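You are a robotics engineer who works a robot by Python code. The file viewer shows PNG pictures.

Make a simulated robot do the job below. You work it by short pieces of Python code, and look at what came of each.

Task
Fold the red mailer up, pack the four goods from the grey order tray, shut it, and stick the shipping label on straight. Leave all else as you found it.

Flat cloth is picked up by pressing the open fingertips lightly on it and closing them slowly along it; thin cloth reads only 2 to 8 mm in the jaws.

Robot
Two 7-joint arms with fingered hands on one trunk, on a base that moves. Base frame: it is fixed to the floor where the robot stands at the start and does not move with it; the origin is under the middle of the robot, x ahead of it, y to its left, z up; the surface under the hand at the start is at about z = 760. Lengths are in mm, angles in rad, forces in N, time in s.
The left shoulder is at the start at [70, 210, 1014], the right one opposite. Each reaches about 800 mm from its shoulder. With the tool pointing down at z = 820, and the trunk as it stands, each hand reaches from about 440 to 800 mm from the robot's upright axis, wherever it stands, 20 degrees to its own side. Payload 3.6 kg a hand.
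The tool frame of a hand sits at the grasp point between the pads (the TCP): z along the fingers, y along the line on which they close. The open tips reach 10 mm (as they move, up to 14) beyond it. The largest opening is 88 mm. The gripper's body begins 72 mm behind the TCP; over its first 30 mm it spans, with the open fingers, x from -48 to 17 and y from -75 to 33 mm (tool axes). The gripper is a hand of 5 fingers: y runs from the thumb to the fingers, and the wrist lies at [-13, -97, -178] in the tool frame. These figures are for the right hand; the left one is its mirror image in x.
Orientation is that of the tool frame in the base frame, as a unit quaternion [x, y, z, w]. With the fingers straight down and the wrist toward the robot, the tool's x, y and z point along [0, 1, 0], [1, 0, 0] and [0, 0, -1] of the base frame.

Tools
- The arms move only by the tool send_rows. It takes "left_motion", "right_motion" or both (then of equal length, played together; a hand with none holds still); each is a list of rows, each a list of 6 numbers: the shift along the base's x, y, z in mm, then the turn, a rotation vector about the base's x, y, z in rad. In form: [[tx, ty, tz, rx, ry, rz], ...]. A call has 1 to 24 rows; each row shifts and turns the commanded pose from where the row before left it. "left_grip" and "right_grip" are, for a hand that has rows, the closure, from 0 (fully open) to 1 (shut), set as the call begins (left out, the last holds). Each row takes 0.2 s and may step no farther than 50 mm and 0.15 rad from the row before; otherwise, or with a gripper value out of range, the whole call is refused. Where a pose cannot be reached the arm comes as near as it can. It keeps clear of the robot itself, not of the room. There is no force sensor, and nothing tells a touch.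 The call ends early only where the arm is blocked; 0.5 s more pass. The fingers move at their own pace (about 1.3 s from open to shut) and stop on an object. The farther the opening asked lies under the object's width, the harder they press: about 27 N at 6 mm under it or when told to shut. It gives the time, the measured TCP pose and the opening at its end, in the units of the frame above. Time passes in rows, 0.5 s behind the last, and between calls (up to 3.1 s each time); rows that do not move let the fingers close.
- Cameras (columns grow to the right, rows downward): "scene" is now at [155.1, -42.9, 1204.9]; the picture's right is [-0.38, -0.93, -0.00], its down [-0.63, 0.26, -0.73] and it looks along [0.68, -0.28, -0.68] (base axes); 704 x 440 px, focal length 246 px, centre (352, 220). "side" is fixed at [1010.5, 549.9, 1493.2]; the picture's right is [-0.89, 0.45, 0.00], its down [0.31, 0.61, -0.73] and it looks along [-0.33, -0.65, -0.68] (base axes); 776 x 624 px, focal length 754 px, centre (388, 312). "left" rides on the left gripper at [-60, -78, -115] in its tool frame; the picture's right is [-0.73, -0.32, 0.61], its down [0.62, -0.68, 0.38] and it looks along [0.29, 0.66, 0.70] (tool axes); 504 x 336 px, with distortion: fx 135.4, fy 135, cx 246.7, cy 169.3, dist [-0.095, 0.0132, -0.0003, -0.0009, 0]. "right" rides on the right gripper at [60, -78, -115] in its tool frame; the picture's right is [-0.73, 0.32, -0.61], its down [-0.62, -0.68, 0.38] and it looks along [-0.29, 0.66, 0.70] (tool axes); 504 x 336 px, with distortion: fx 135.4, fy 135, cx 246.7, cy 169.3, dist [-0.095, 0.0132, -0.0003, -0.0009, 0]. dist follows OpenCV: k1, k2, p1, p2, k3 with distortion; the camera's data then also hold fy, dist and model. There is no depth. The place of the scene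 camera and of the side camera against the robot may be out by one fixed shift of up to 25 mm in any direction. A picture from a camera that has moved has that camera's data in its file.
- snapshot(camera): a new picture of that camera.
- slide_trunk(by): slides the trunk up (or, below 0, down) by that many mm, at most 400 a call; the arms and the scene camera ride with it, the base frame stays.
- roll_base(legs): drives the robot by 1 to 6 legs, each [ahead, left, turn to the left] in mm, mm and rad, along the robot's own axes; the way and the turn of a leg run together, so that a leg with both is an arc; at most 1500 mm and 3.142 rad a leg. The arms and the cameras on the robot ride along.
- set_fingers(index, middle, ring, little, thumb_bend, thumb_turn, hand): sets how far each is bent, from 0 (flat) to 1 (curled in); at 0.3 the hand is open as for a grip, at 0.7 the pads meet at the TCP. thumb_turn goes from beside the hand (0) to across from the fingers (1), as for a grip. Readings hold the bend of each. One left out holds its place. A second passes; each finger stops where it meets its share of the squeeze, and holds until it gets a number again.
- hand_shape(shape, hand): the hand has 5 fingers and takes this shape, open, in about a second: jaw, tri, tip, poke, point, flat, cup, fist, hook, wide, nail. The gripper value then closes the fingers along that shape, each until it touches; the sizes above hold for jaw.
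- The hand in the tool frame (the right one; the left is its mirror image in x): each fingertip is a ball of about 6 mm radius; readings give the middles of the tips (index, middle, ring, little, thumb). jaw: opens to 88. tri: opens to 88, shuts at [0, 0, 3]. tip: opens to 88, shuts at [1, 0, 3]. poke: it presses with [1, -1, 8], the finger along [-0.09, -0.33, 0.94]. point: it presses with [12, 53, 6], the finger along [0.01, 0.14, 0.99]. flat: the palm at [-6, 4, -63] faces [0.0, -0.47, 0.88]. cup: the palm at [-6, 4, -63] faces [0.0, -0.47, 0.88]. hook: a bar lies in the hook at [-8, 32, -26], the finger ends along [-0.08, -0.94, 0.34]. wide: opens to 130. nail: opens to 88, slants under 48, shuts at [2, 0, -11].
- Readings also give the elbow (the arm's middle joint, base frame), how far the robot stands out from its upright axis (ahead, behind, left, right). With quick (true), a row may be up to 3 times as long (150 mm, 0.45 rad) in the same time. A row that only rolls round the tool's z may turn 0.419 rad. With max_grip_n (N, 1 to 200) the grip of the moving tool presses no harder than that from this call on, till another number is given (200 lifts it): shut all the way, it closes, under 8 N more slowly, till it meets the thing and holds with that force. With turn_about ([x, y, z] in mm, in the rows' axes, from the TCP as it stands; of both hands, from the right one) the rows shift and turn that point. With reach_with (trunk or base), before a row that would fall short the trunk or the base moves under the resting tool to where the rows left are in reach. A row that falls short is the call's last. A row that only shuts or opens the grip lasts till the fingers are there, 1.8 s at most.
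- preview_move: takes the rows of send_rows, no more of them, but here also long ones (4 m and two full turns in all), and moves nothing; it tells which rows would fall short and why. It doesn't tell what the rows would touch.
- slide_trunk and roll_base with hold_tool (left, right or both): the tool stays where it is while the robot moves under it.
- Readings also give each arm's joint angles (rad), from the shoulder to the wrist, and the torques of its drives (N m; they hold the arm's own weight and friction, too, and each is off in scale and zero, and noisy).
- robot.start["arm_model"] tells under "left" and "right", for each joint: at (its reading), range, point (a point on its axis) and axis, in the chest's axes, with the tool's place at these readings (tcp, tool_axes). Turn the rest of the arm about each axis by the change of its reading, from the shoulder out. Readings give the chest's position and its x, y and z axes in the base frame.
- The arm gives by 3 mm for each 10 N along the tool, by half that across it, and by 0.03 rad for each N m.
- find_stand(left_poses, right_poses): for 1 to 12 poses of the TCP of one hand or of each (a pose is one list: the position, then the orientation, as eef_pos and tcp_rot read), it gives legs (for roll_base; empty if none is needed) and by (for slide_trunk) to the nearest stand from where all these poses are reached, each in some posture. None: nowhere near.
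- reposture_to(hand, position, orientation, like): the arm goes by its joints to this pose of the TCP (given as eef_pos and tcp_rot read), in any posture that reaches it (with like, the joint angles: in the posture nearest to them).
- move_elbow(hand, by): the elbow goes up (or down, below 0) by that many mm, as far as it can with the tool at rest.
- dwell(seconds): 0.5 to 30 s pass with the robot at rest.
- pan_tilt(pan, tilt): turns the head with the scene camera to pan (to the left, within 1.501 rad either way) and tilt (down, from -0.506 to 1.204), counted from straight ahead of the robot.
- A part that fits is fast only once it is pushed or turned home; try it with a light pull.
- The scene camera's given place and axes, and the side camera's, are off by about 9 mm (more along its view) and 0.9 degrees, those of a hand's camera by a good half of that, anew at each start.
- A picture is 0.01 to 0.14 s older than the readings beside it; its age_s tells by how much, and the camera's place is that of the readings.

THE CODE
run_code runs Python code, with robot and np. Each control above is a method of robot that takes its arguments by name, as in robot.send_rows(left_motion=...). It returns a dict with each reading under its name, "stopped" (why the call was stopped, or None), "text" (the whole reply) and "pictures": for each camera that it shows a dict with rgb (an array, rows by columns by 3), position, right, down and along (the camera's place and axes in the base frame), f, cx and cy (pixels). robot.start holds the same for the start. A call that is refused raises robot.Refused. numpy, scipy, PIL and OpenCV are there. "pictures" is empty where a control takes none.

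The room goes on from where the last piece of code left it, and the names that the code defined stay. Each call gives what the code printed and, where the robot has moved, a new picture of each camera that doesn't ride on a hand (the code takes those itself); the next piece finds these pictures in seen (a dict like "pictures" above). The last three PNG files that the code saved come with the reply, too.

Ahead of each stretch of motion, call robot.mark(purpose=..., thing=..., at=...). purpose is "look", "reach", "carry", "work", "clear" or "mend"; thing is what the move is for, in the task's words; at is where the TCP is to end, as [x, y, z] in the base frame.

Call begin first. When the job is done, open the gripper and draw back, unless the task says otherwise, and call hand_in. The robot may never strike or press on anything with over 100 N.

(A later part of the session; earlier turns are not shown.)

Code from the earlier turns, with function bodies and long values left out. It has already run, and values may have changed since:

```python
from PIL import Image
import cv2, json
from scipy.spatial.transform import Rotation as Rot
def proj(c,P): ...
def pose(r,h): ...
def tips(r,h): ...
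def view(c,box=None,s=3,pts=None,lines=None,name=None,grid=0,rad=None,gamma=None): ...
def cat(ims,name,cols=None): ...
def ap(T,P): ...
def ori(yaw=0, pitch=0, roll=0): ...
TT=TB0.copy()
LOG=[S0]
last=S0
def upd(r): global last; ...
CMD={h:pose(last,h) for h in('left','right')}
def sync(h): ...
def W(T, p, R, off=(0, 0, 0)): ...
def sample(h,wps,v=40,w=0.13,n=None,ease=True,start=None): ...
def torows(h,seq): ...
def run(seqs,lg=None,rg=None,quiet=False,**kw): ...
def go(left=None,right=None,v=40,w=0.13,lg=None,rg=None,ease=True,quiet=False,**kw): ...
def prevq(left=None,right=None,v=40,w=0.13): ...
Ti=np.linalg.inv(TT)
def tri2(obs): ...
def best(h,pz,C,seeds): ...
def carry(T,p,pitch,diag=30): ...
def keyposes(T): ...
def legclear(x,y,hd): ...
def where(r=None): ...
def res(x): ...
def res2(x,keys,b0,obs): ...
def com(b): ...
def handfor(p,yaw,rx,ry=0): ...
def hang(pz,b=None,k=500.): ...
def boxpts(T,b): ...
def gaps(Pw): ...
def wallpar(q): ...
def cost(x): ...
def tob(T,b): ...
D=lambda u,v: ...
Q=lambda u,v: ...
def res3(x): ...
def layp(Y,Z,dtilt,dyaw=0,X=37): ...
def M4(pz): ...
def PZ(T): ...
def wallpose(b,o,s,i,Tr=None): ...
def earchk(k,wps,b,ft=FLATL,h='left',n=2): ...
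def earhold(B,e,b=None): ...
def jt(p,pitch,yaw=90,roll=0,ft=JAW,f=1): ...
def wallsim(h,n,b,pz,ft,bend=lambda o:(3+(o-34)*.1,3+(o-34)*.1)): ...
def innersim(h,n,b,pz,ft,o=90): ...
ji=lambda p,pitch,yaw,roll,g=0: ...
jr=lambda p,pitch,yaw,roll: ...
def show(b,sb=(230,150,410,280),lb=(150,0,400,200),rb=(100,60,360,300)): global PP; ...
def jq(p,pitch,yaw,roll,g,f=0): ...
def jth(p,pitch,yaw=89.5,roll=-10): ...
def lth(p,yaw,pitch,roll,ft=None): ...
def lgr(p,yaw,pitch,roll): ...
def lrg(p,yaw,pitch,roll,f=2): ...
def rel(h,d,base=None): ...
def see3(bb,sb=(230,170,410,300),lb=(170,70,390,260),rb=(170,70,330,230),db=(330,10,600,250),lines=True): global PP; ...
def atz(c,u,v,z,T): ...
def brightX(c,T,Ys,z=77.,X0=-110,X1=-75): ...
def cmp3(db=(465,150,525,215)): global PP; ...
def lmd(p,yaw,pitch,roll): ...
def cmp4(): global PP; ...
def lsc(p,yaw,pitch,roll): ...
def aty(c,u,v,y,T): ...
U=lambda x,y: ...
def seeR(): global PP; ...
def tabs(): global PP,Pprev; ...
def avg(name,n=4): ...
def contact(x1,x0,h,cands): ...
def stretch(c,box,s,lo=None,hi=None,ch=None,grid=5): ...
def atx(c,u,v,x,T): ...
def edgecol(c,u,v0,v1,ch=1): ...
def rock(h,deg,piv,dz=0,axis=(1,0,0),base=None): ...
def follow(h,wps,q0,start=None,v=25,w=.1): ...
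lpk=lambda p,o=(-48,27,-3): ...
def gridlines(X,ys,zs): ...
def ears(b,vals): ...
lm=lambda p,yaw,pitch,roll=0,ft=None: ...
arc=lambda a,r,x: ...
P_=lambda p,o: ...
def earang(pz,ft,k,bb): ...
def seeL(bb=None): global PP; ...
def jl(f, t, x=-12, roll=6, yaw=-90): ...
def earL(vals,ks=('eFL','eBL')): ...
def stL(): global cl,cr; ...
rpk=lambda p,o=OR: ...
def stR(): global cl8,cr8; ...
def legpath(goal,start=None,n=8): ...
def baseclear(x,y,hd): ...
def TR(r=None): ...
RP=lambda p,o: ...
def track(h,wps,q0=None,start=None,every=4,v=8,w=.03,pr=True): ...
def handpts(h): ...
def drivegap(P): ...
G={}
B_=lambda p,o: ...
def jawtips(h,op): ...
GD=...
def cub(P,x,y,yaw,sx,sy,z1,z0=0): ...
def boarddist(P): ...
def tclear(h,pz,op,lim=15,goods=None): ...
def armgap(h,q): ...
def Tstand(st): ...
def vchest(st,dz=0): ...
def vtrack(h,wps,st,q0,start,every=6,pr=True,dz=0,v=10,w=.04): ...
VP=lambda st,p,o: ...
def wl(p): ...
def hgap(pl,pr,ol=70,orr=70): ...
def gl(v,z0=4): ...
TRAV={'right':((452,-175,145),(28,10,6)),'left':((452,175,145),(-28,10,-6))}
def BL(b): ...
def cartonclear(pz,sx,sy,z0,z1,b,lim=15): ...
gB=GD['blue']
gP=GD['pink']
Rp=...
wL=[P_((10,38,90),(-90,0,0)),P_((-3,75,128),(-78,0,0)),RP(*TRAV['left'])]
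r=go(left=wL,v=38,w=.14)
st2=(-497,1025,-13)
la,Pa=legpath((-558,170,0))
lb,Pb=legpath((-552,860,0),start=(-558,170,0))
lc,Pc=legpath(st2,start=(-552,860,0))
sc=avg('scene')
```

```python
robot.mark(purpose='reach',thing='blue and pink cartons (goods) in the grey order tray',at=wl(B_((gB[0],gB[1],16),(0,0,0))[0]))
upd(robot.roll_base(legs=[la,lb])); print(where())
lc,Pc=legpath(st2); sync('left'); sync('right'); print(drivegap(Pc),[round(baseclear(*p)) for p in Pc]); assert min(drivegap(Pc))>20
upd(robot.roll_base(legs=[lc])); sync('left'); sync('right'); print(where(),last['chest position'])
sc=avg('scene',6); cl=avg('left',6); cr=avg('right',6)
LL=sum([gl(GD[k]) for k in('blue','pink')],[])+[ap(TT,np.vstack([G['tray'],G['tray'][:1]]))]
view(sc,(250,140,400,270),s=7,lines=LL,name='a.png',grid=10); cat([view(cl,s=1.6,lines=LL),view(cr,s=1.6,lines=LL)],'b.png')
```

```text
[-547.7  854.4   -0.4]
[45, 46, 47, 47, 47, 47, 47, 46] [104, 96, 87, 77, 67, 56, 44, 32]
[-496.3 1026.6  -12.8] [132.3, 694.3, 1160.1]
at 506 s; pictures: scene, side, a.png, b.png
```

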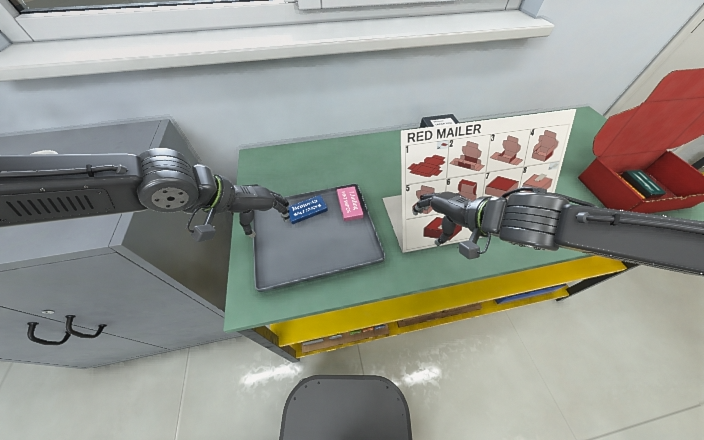

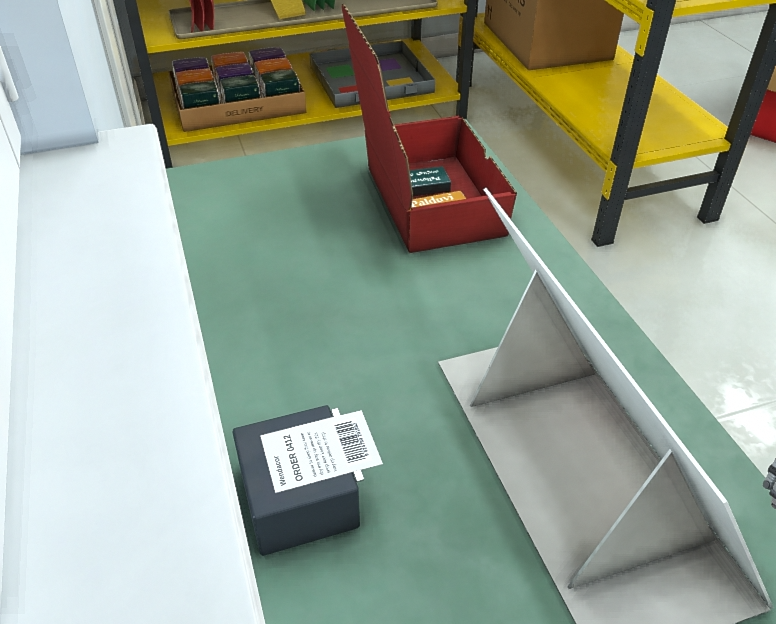

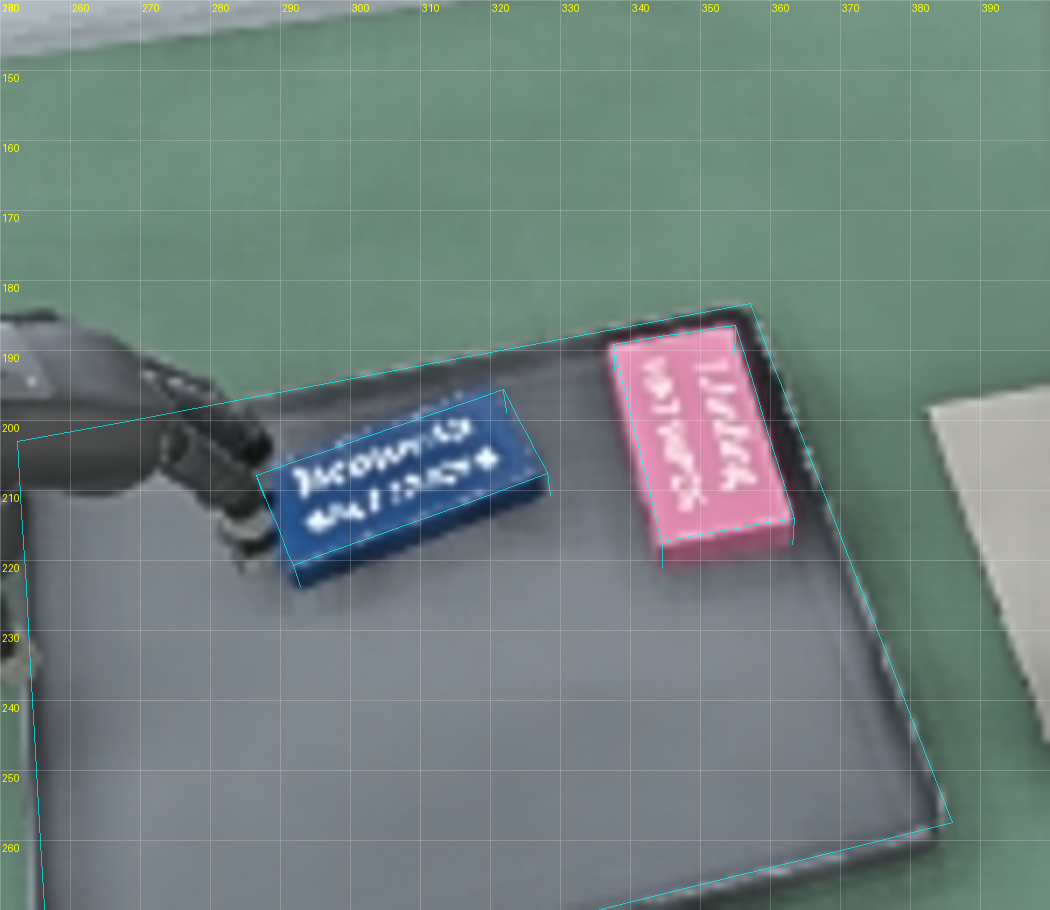

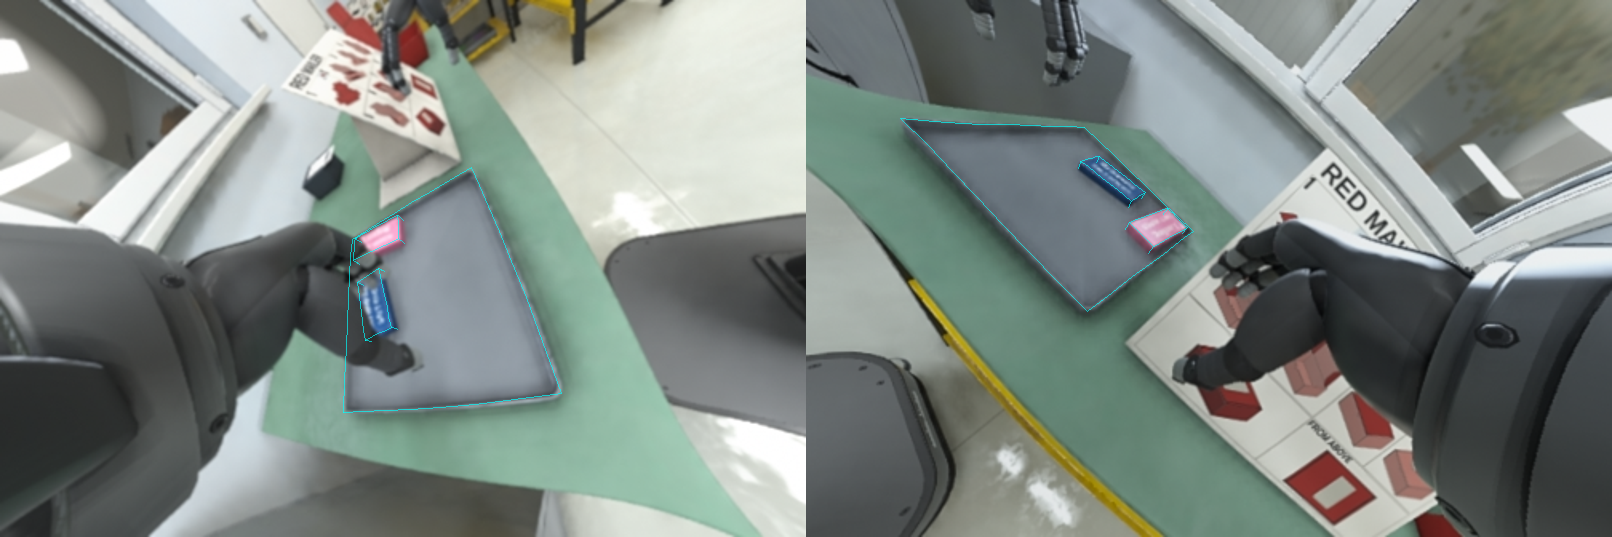

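```python
oP=(-90,0,4)
wL=[B_((70,930,85),(-86,0,3)),B_((106,884,52),oP)]
S=sample('left',wL,v=35,w=.12,ease=False)+[B_((106,y,z),oP) for y,z in [(883,35),(883,27),(888,24),(892,20),(893.5,16)]]
for x in S: print(np.round(ap(Ti,x[0])),tclear('left',x,63,12,goods=['blue','pink']),hgap(x,CMD['right']))
print(track('left',S,pr=False),prevq(left=S))
q=track('left',S,pr=False)[0]; print(armgap('left',q))
```

```text
[  -5. 1057.  134.]  233
[  11. 1031.  124.]  210
[  26. 1005.  114.]  191
[ 41. 979. 104.]  174
[ 56. 953.  94.]  161
[ 72. 928.  83.]  153
[ 89. 906.  68.]  156
[106. 884.  52.]  164
[106. 883.  35.] pink:middle 6 | rim right:middle 9 169
[106. 883.  27.] pink:middle 3 | rim right:middle 1 172
[106. 888.  24.] pink:index -2 | floor:middle 10 | rim right:middle 2 176
[106. 892.  20.] blue:thumb 11 | pink:index -6 | floor:middle 6 | rim right:middle 5 179
[106. 894.  16.] blue:thumb 9 | pink:index -8 | floor:middle 2 | rim right:middle 5 182
(array([ 1.26,  0.18, -1.73,  0.79,  2.04, -0.72, -1.05]), np.float64(0.0), np.float64(0.43)) 9 rows: every row is in reach
('elb', array([ -91., 1179.,  301.]), 'board', 165, 'cab', 202)
at 506 s; pictures: scene, side
```

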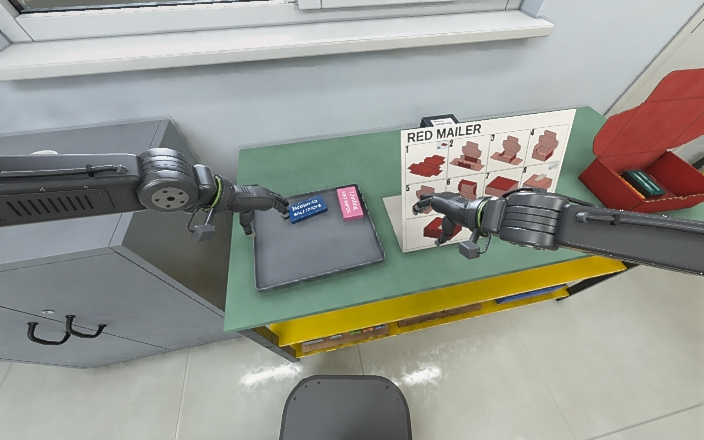

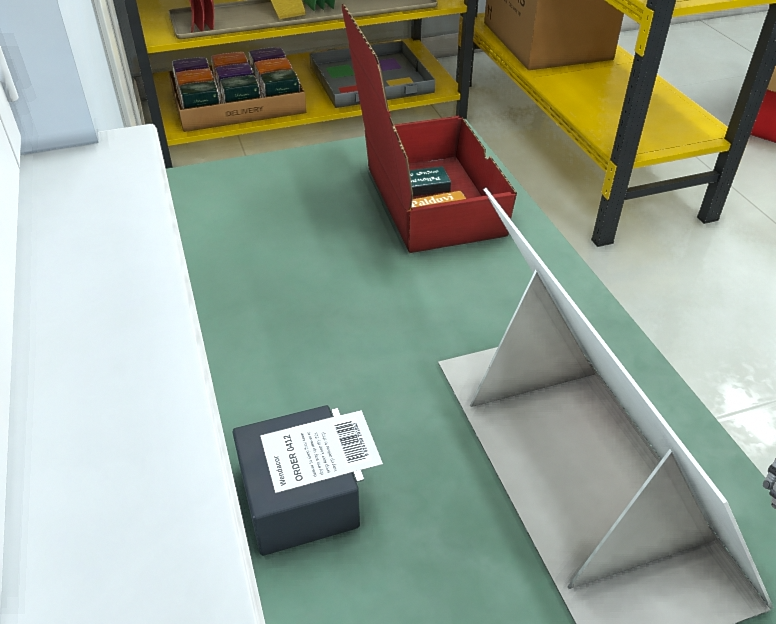

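```python
robot.mark(purpose='reach',thing='pink carton (goods) in the grey order tray',at=wl(S[-1][0]))
r=run({'left':S[:8]+[B_((106,883,36),oP),B_((106,883,30),oP)]},lg=.27,quiet=True)
print(np.round(ap(Ti,pose(r,'left')[0]),1),r['left_opening'],np.round(ap(Ti,tips(r,'left')),1))
sc=avg('scene',4); cl=avg('left',4); cr=avg('right',4)
cat([view(cl,(170,110,350,260),s=4.4,lines=LL),view(cr,(185,100,265,175),s=9,lines=LL,pts=tips(r,'left'),rad=6)],'a.png'); view(sc,(315,170,385,235),s=10,name='b.png',pts=tips(r,'left'),rad=6)
```

```text
[106.7 881.   29. ] 64.5 [[102.2 842.8  25.9]
 [116.9 844.4  24.5]
 [129.7 843.1  30.5]
 [141.4 844.8  41.9]
 [106.5 919.8  26.6]]
at 509 s; pictures: scene, side, a.png, b.png
```

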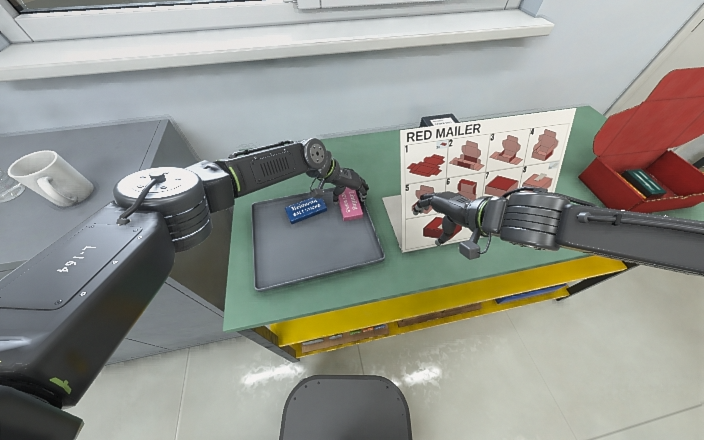

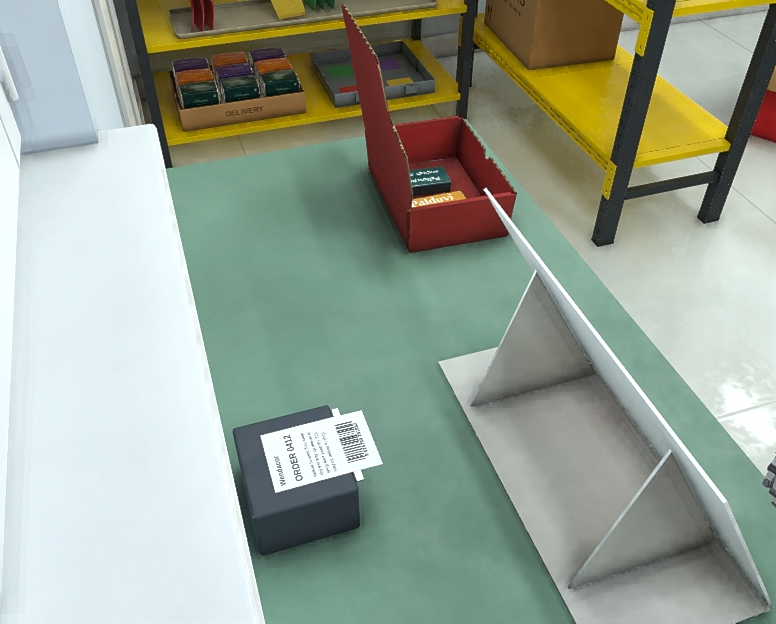

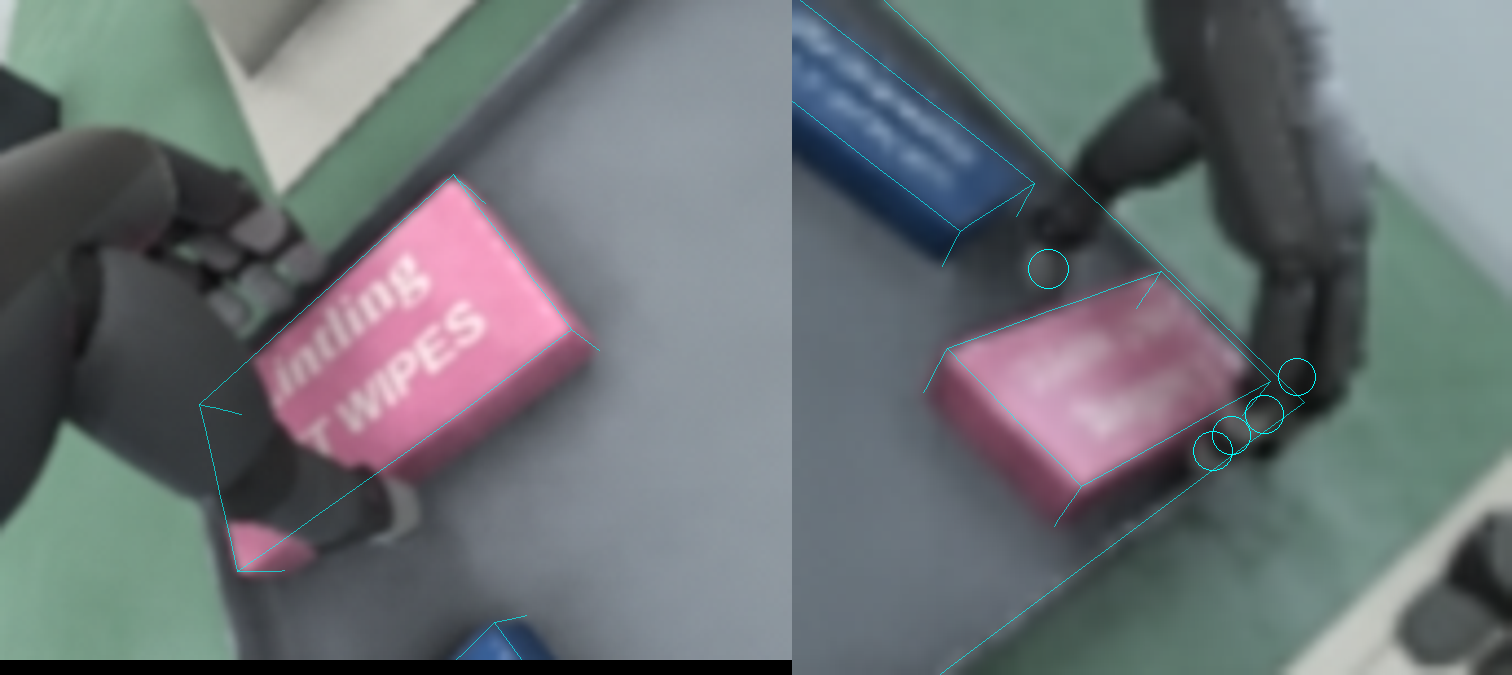

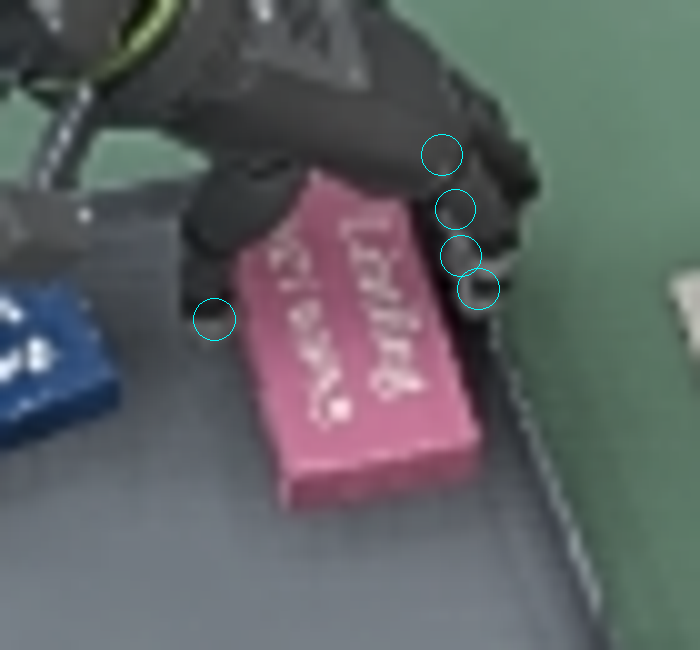

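```python
r=run({'left':[B_((105,y,z),oP) for y,z in [(887,26.5),(892,23.5),(895,20),(895.5,16.8)]]},quiet=True)
print(np.round(ap(Ti,pose(r,'left')[0]),1),r['left_opening'],np.round(ap(Ti,tips(r,'left')),1))
e=pose(r,'left')[0]-CMD['left'][0]; print(e)
if e[2]<2.5:
    r=upd(robot.send_rows(left_motion=[[0,0,0,0,0,0]],left_grip=1.0,max_grip_n=15))
    print(np.round(ap(Ti,pose(r,'left')[0]),1),r['left_opening'],r['left_fingertips'])
sc=avg('scene',4); cl=avg('left',4)
cat([view(cl,(170,110,350,260),s=4.4,lines=LL),view(sc,(315,170,385,235),s=10,lines=LL)],'a.png')
```

```text
[106.3 891.7  25.3] 65.7 [[102.  845.9  25.6]
 [116.3 853.8  23.3]
 [129.5 854.1  28.1]
 [140.6 854.7  39.9]
 [105.9 930.4  21.7]]
[ 0.72 -3.91  8.49]
at 510 s; pictures: scene, side, a.png
```

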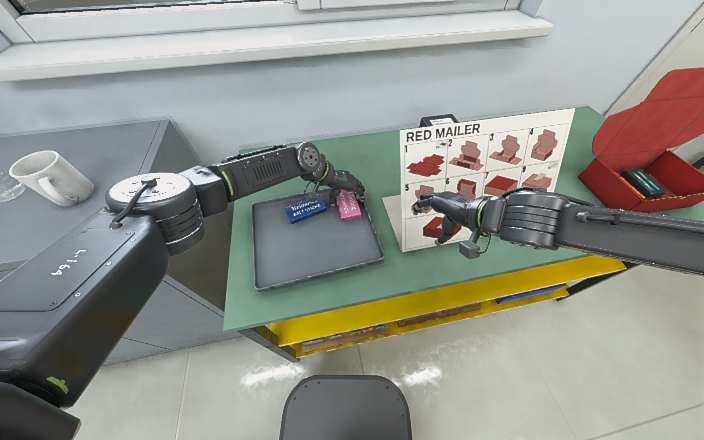

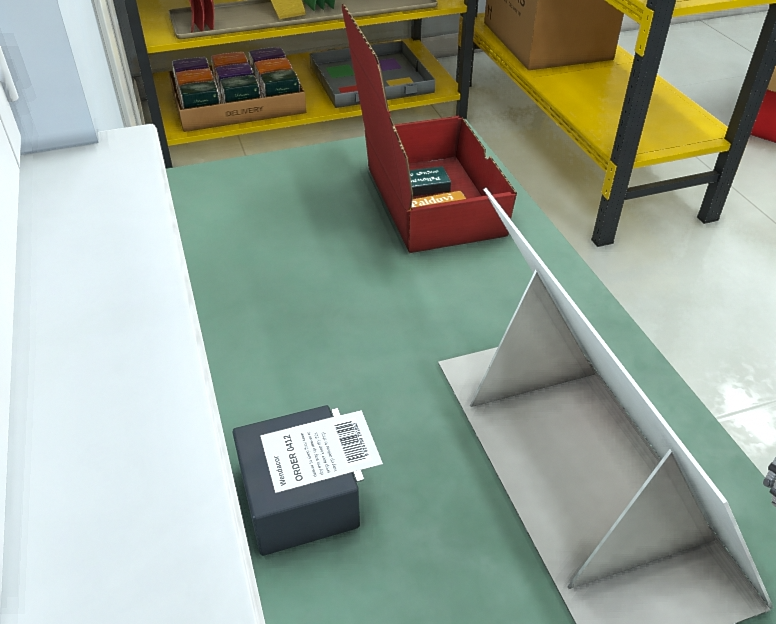

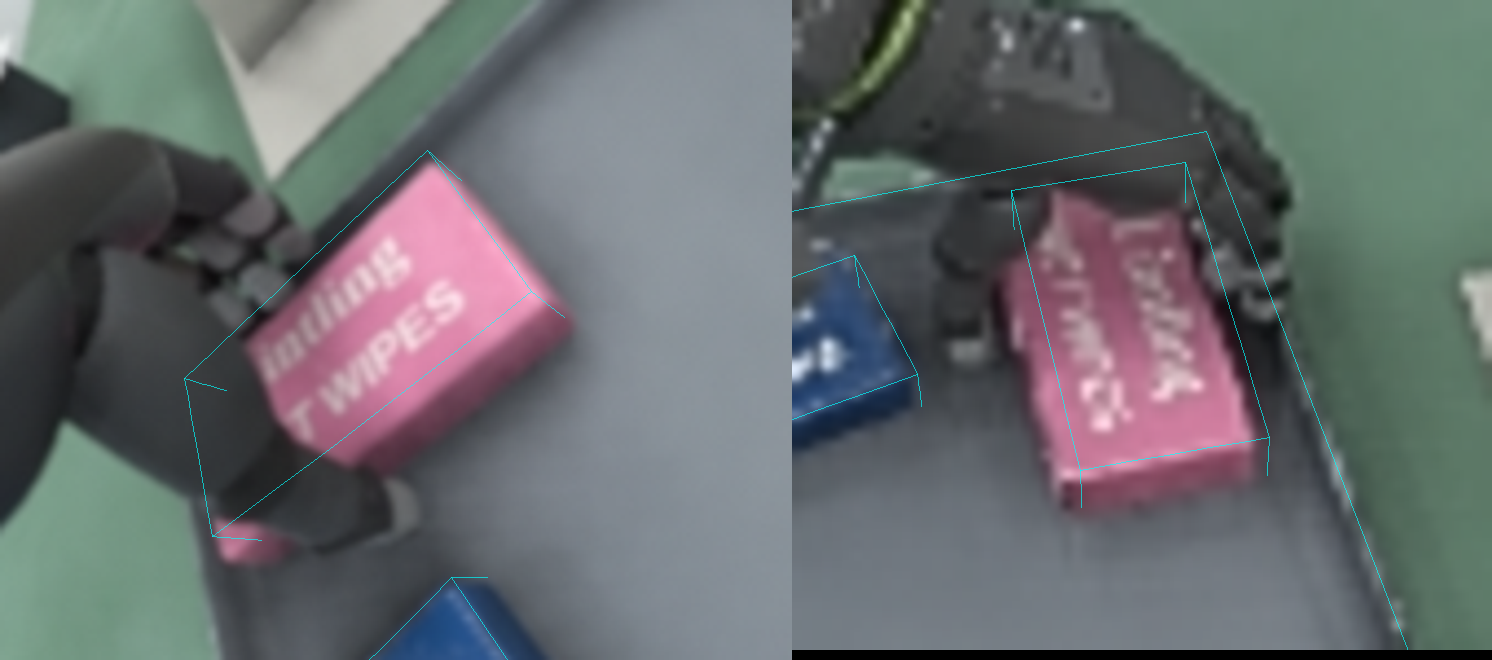

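```python
robot.mark(purpose='mend',thing='pink carton (goods): get the index finger off the tray rim',at=wl(B_((105,899,17),oP)[0]))
r=run({'left':[B_((105,y,z),oP) for y,z in [(895,25),(897,29),(899,28.5),(899.5,25),(899.5,21),(899.5,17.2)]]},quiet=True)
print(np.round(ap(Ti,pose(r,'left')[0]),1),r['left_opening'],np.round(ap(Ti,tips(r,'left')),1))
e=pose(r,'left')[0]-CMD['left'][0]; print(e)
if e[2]<2.0:
    robot.mark(purpose='reach',thing='pink carton (goods): grip',at=wl(CMD['left'][0]))
    r=upd(robot.send_rows(left_motion=[[0,0,0,0,0,0]],left_grip=1.0,max_grip_n=15))
    print(np.round(ap(Ti,pose(r,'left')[0]),1),r['left_opening'],r['left_fingertips'])
sc=avg('scene',4); cl=avg('left',4)
cat([view(cl,(170,110,350,260),s=4.4,lines=LL),view(sc,(315,170,385,235),s=10,lines=LL)],'a.png')
```

```text
[104.  899.2  15.4] 63.0 [[ 99.6 862.8  12.6]
 [113.8 861.3  12.2]
 [127.  861.3  16.9]
 [138.9 861.1  28.3]
 [104.  938.4  13.7]]
[-1.08 -0.16 -1.81]
[103.9 899.3  15.6] 50.4 [[-5.4, 29.9, 2.7], [8.5, 30.8, 2.6], [24.4, 30.7, 0.0], [35.0, 31.9, -9.0], [-1.4, -32.6, 3.1]]
at 514 s; pictures: scene, side, a.png
```

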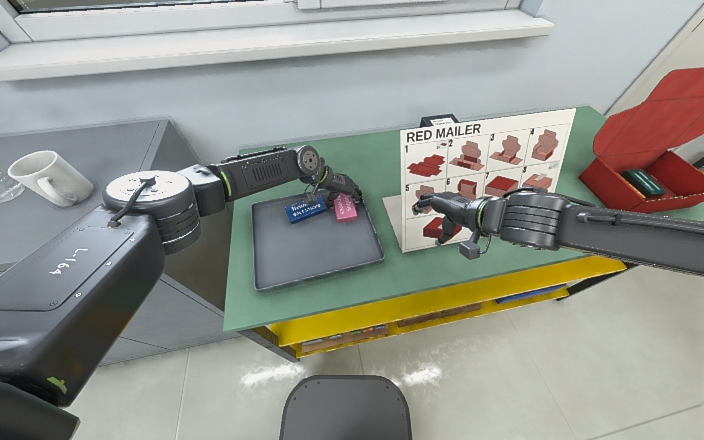

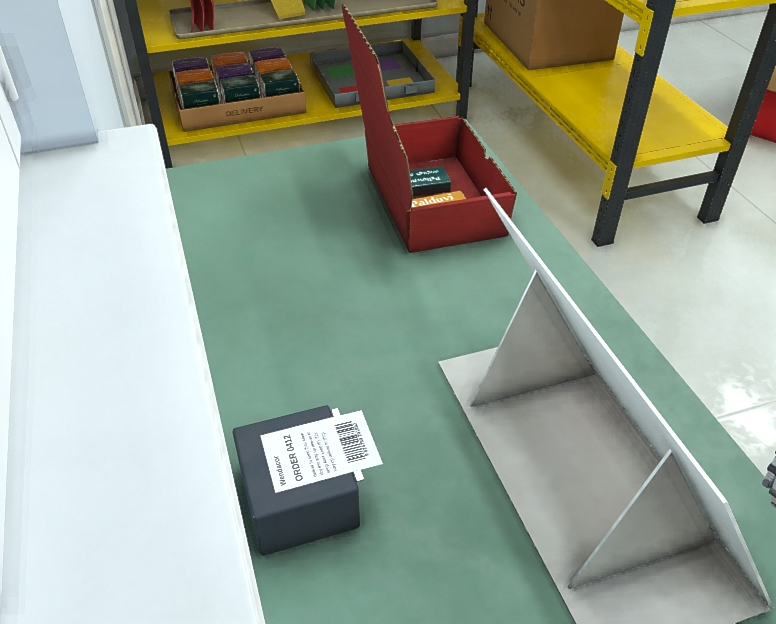

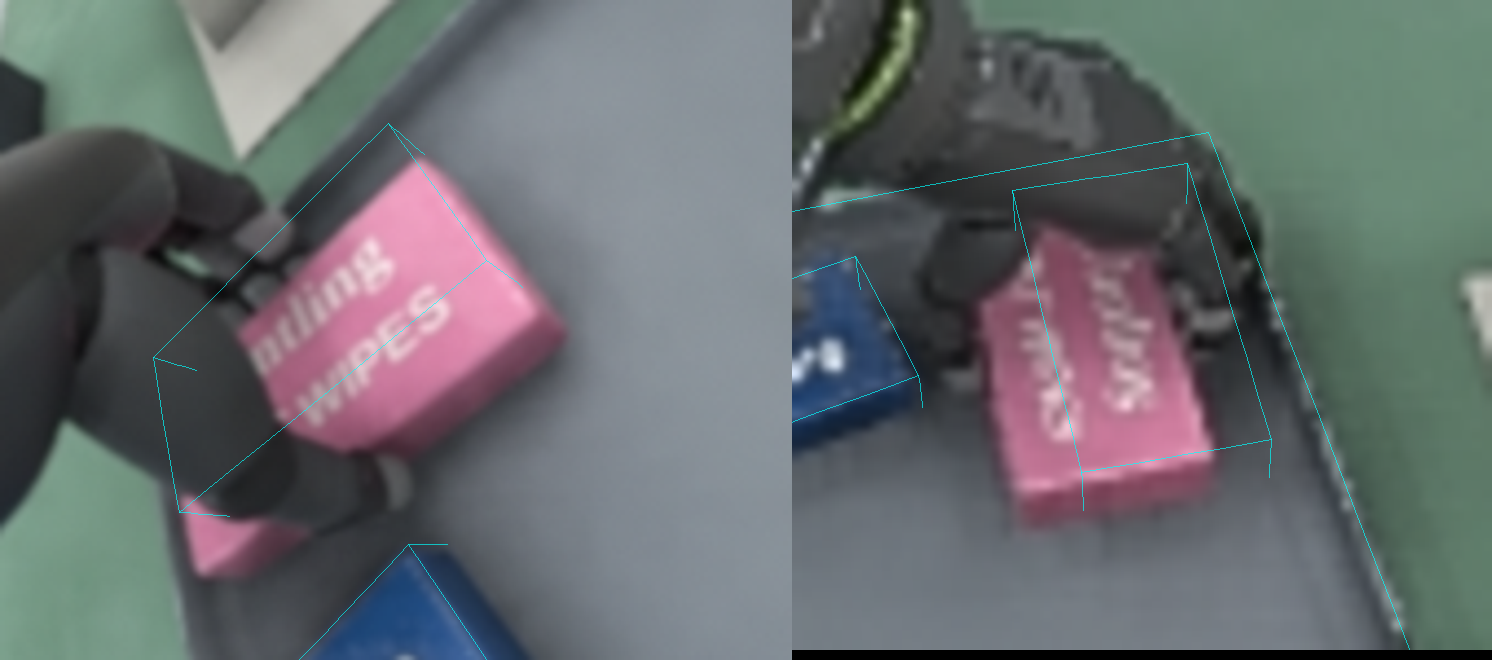

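```python
TRAV['left']=((440,245,150),(-58,0,2))
wL=[B_((104,900,58),oP),B_((60,1010,112),(-82,0,3)),RP(*TRAV['left'])]
oB=(gB[2],0,0)
wR=[B_((-20,860,125),(15,6,3)),B_((85,985,72),(gB[2],1,0)),B_((gB[0],gB[1],42),oB)]
sL=sample('left',wL,v=40,w=.13); sR=[CMD['right']]*3+sample('right',wR,v=40,w=.13,ease=True)+[B_((gB[0],gB[1],z),oB) for z in(24,16)]
sL=sL+[sL[-1]]*(len(sR)-len(sL))
for a,c in zip(sL,sR): print(np.round(ap(Ti,a[0])),np.round(ap(Ti,c[0])),hgap(a,c,54,72),tclear('right',c,72,40,goods=['blue']))
print(track('left',wL,pr=False)); q=track('right',sR[3:],pr=False); print(q,armgap('right',q[0])); print(robot.preview_move(left_motion=torows('left',sL),right_motion=torows('right',sR))['text'][:200])
```

```text
[105. 900.  37.] [-93. 758. 147.] 176 
[ 98. 915.  65.] [-93. 758. 147.] 169 
[ 85. 947.  81.] [-93. 758. 147.] 177 
[ 72. 980.  97.] [-82. 773. 144.] 172 board:ring 31
[  59. 1013.  113.] [-61. 804. 137.] 155 board:little 11
[  43. 1048.  121.] [-39. 834. 131.] 146 board:little 19
[  27. 1082.  129.] [-16. 864. 123.] 143 
[  11. 1116.  138.] [  7. 892. 111.] 152 
[  -5. 1151.  146.] [ 30. 920. 100.] 148 
[ -13. 1168.  150.] [ 54. 948.  88.] 123 
[ -13. 1168.  150.] [ 77. 975.  76.] 87 
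[ -13. 1168.  150.] [ 99. 997.  55.] 61 blue:middle 26 | rim far:middle 38
[ -13. 1168.  150.] [ 110. 1006.   42.] 51 blue:middle 19 | floor:middle 27 | rim far:middle 20
[ -13. 1168.  150.] [ 110. 1006.   24.] 52 blue:thumb 10 | floor:middle 9 | rim far:ring 9
[ -13. 1168.  150.] [ 110. 1006.   16.] 54 blue:thumb 10 | floor:middle 1 | rim far:ring 7
(array([ 1.78,  1.33, -2.05,  2.09,  1.68, -0.68, -0.38]), np.float64(0.0), np.float64(0.43))
(array([ 1.3 , -0.07, -1.91,  0.95,  0.95, -0.7 ,  0.99]), np.float64(0.0), np.float64(0.24)) ('elb', array([-178.,  789.,  311.]), 'board', 102, 'cab', 329)
every row is in reach
left fingertips at the last pose, as now bent (base frame): [[627.0, 733.0, 907.0], [641.0, 734.0, 907.0], [656.0, 737.0, 911.0], [667.0, 738.0, 920.0], [620.0, 795.0, 907.0]]
ri
at 514 s; pictures: scene, side
```

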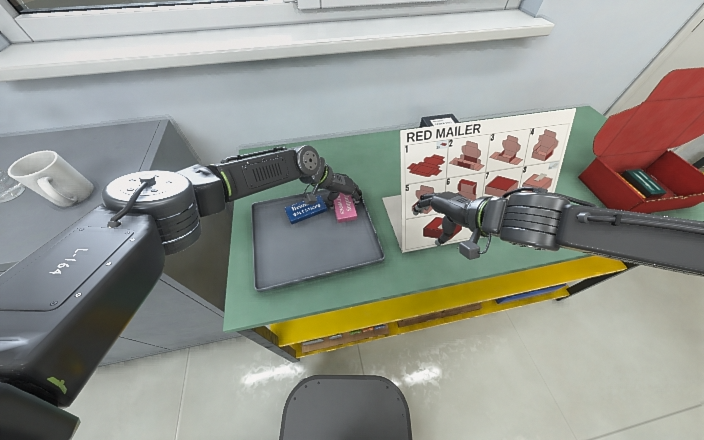

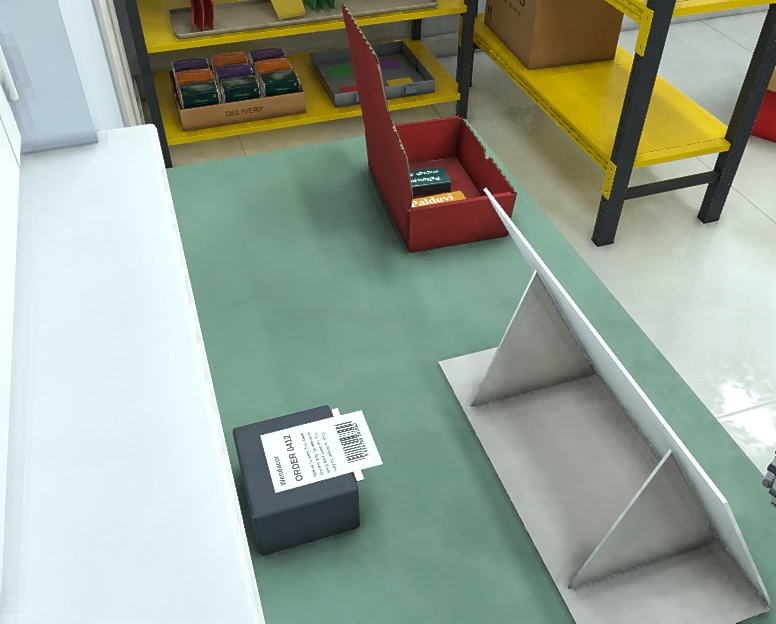

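```python
TRAV['left']=((440,255,150),(-58,0,2))
wL=[B_((104,900,58),oP),B_((60,1010,112),(-82,0,3)),RP(*TRAV['left'])]
xb=gB[0]-1.5
wR=[B_((-62,855,135),(15,7,4)),B_((80,985,72),(gB[2],1,0)),B_((xb,gB[1],42),oB)]
sL=sample('left',wL,v=40,w=.13); sR=[CMD['right']]*2+sample('right',wR,v=40,w=.13,ease=True)+[B_((xb,gB[1],z),oB) for z in(24,16.3)]
sL=sL+[sL[-1]]*(len(sR)-len(sL))
gp=[hgap(a,c,54,68) for a,c in zip(sL,sR)]; print(gp,[tclear('right',c,68,35,goods=[]) for c in sR[:8]]); assert min(gp)>45
robot.mark(purpose='reach',thing='blue carton (goods); the pink one is lifted out of the tray',at=wl(sR[-1][0]))
r=run({'left':sL,'right':sR},rg=.25,quiet=True)
for h in('left','right'): print(h,np.round(ap(Ti,pose(r,h)[0]),1),np.round(pose(r,h)[0]-CMD[h][0],1),r[h+'_opening'],r[h+'_joint angles'],r[h+'_fingertips'])
e=pose(r,'right')[0]-CMD['right'][0]
if e[2]<2.2:
    r=upd(robot.send_rows(right_motion=[[0,0,0,0,0,0]],right_grip=1.0,max_grip_n=15)); print(np.round(ap(Ti,pose(r,'right')[0]),1),r['right_opening'],r['right_fingertips'])
cr=avg('right',3); cl=avg('left',3)
cat([view(cl,(130,70,400,300),s=3),view(cr,(110,70,380,300),s=3,lines=LL)],'a.png')
```

```text
[178, 171, 162, 139, 121, 109, 113, 125, 118, 96, 71, 60, 62, 63] ['', '', '', 'board:little 28', '', '', '', '']
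left [ -12.2 1176.4  149.9] [-1.7 -1.2 -0.1] 49.1 [1.747, 1.356, -2.009, 2.082, 1.693, -0.7, -0.421] [[-5.4, 29.9, 2.7], [9.9, 30.7, 2.8], [24.4, 30.7, 0.0], [35.8, 33.1, -10.4], [0.1, -33.0, 3.3]]
right [ 108.1 1004.8   14.3] [-0.5 -0.7 -2. ] 64.6 [1.243, -0.035, -1.787, 0.988, 0.843, -0.757, 0.958] [[4.9, 38.1, 2.6], [-9.2, 39.4, 2.5], [-23.7, 38.5, 0.0], [-35.6, 40.8, -12.5], [-0.3, -39.3, 3.0]]
[ 108.2 1004.7   14.2] 48.1 [[5.2, 31.2, 3.5], [-9.3, 31.2, 3.4], [-23.4, 30.6, 0.3], [-36.4, 29.4, -10.2], [1.0, -30.3, 1.3]]
at 519 s; pictures: scene, side, a.png
```

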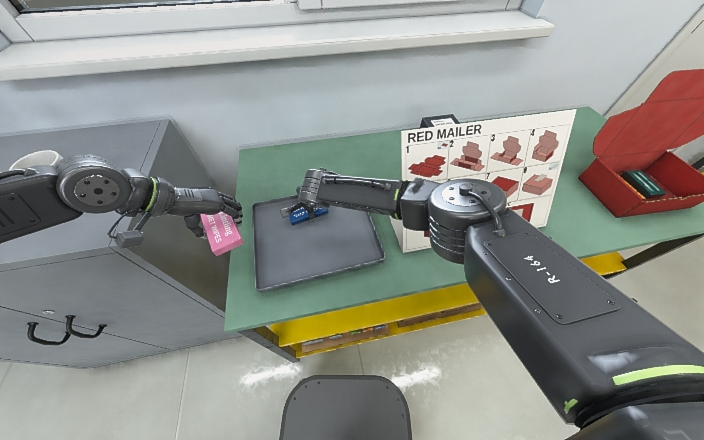

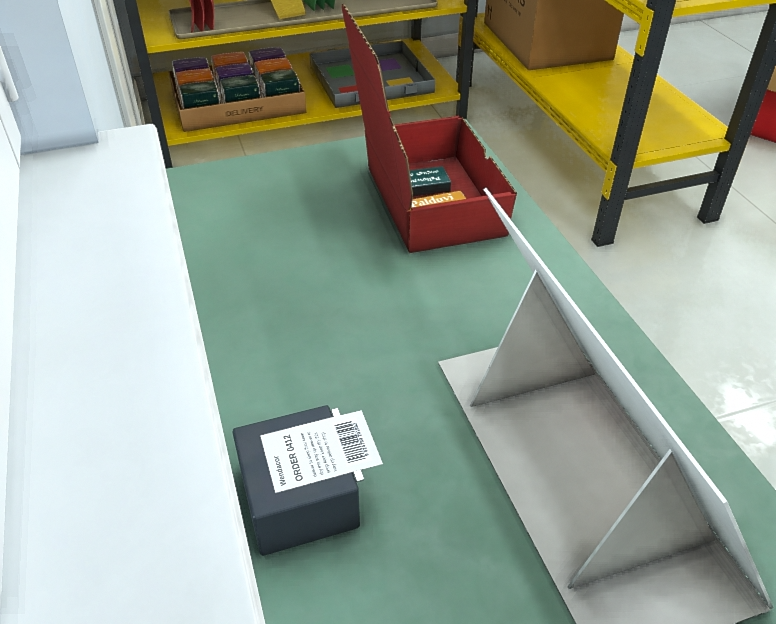

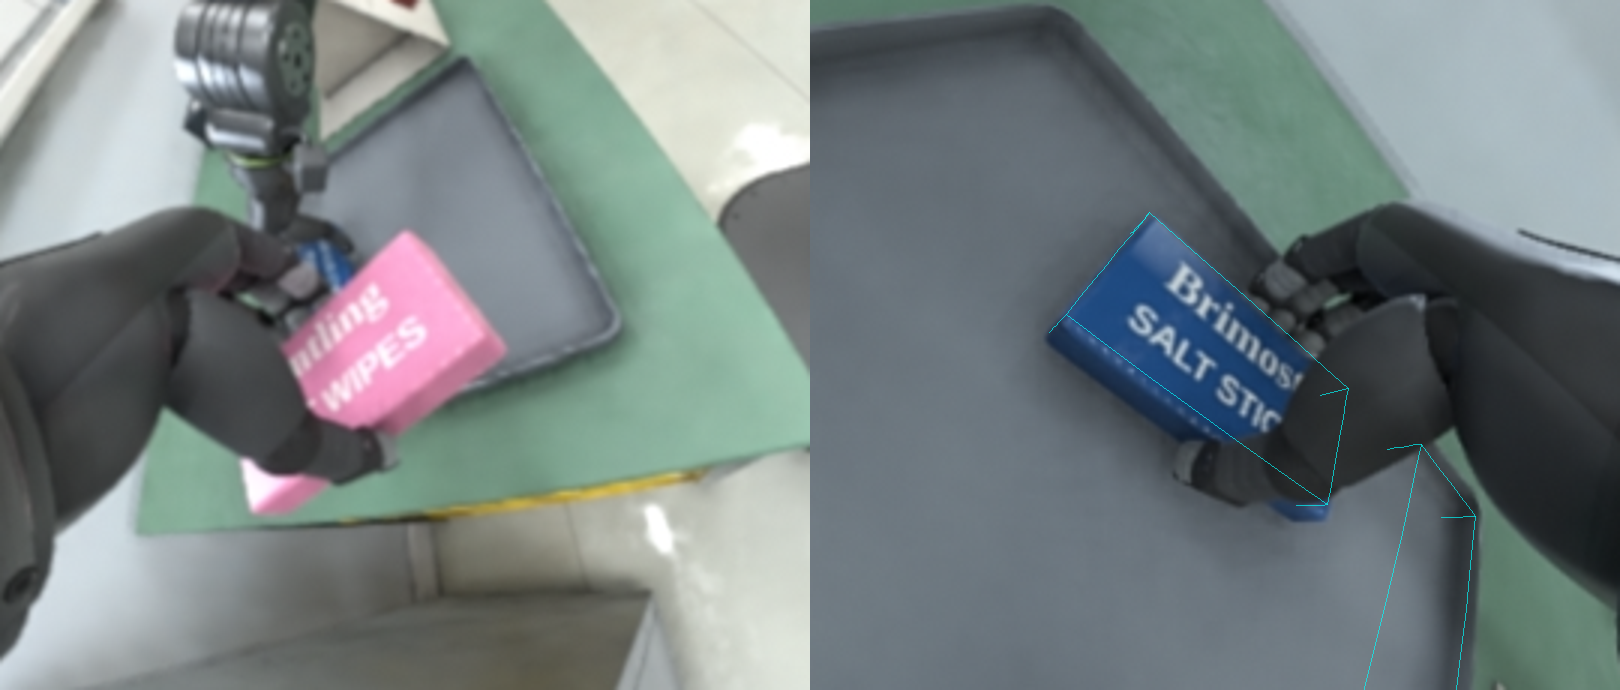

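```python
robot.mark(purpose='carry',thing='blue and pink cartons (goods) to the red mailer',at=wl(P_((15,-38,36),(0,0,0))[0]))
wR=[B_((xb-2,gB[1],52),oB),B_((-66,865,130),(15,6,3)),RP(*TRAV['right'])]
r=go(right=wR,v=40,quiet=True)
print(r['left_opening'],r['right_opening'],np.round(ap(Ti,pose(r,'right')[0])))
assert r['left_opening']>42 and r['right_opening']>40
sc=avg('scene',3); view(sc,(200,130,500,310),s=4,name='a.png',lines=LL[-1:])
la,Pa=legpath((-556,870,0)); lb,Pb=legpath((-556,110,0),start=(-556,870,0)); print(drivegap(Pa),drivegap(Pb),[round(baseclear(*p)) for p in Pa])
assert min(drivegap(Pa)+drivegap(Pb))>35
upd(robot.roll_base(legs=[la,lb])); print(where())
lc,Pc=legpath((-505,34,-3.2)); sync('left'); sync('right'); print(drivegap(Pc))
```

```text
47.9 46.4 [-96. 755. 144.]
[49, 51, 52, 53, 54, 54, 55, 55] [55, 55, 55, 55, 65, 65, 65, 65] [32, 45, 58, 70, 82, 93, 103, 113]
[-555.6  104.3   -0.4]
[65, 79, 82, 85, 96, 111, 999, 999]
at 528 s; pictures: scene, side, a.png
```

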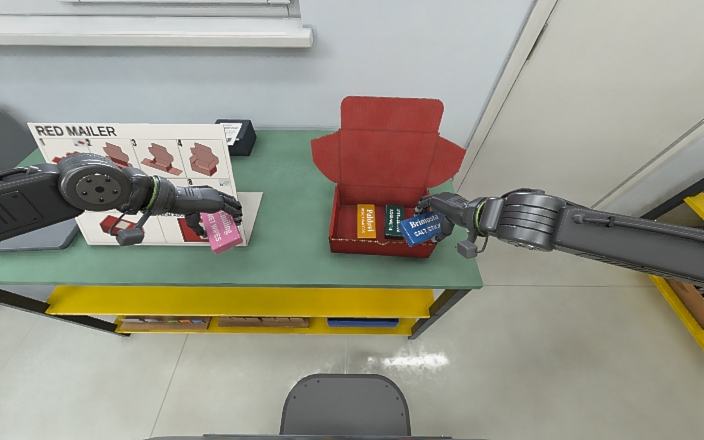

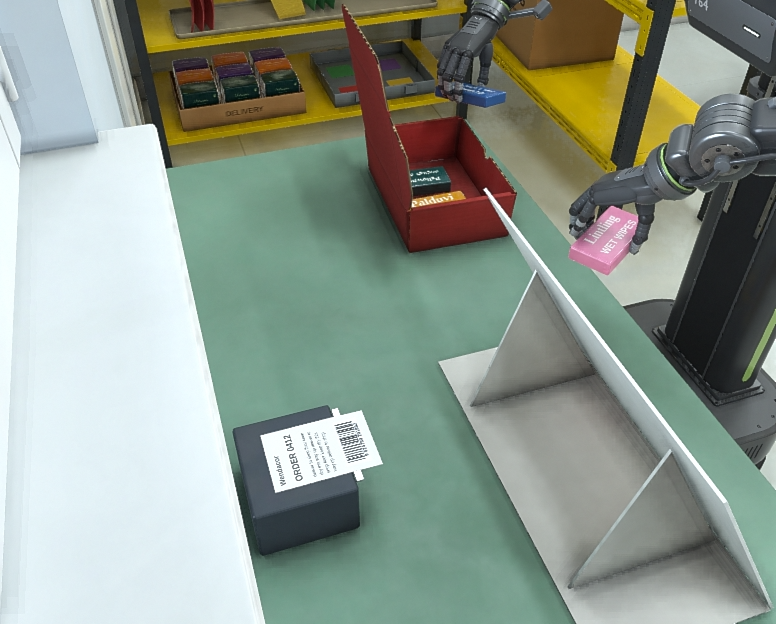

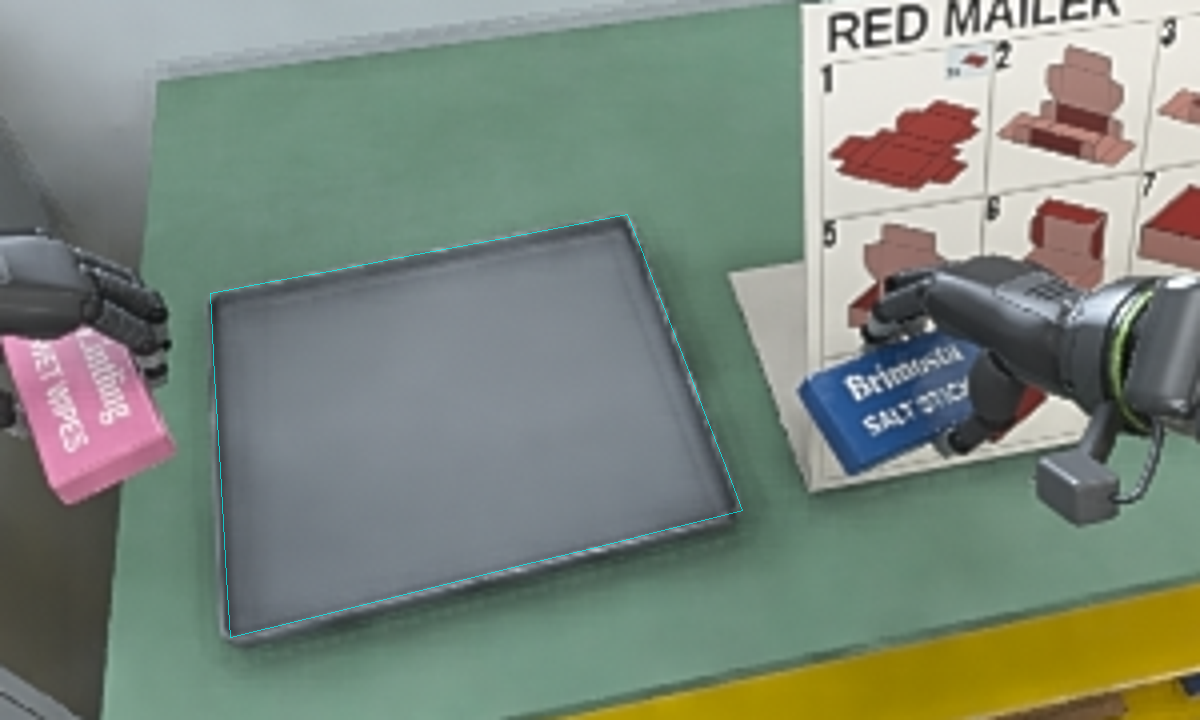

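```python
cl=avg('left',8); sc=avg('scene',8); cr=avg('right',8)
def rectify(c,P0,ex,ey,w,h,s=3):
    u,v=np.meshgrid(np.arange(int(w*s))/s,np.arange(int(h*s))/s); P=P0+u[...,None]*ex+v[...,None]*ey
    uv=proj(c,P.reshape(-1,3)).reshape(*u.shape,2).astype(np.float32)-.5
    return Image.fromarray(cv2.remap(np.asarray(c['rgb']),uv[...,0],uv[...,1],cv2.INTER_CUBIC))
BP0=ap(TT,(73,780,264)); bex=TT[:3,:3]@[0,-1,0]; bey=TT[:3,:3]@(np.array([-151,0,-264.])/np.hypot(151,264))
cat([rectify(sc,BP0,bex,bey,425,305,1.8),view(cl,s=1.6)],'a.png')
print([ (i,list(x['pictures'])) for i,x in enumerate(LOG[-12:])])
```

```text
[(0, []), (1, []), (2, []), (3, []), (4, []), (5, []), (6, []), (7, []), (8, []), (9, []), (10, []), (11, [])]
at 528 s; pictures: a.png
```

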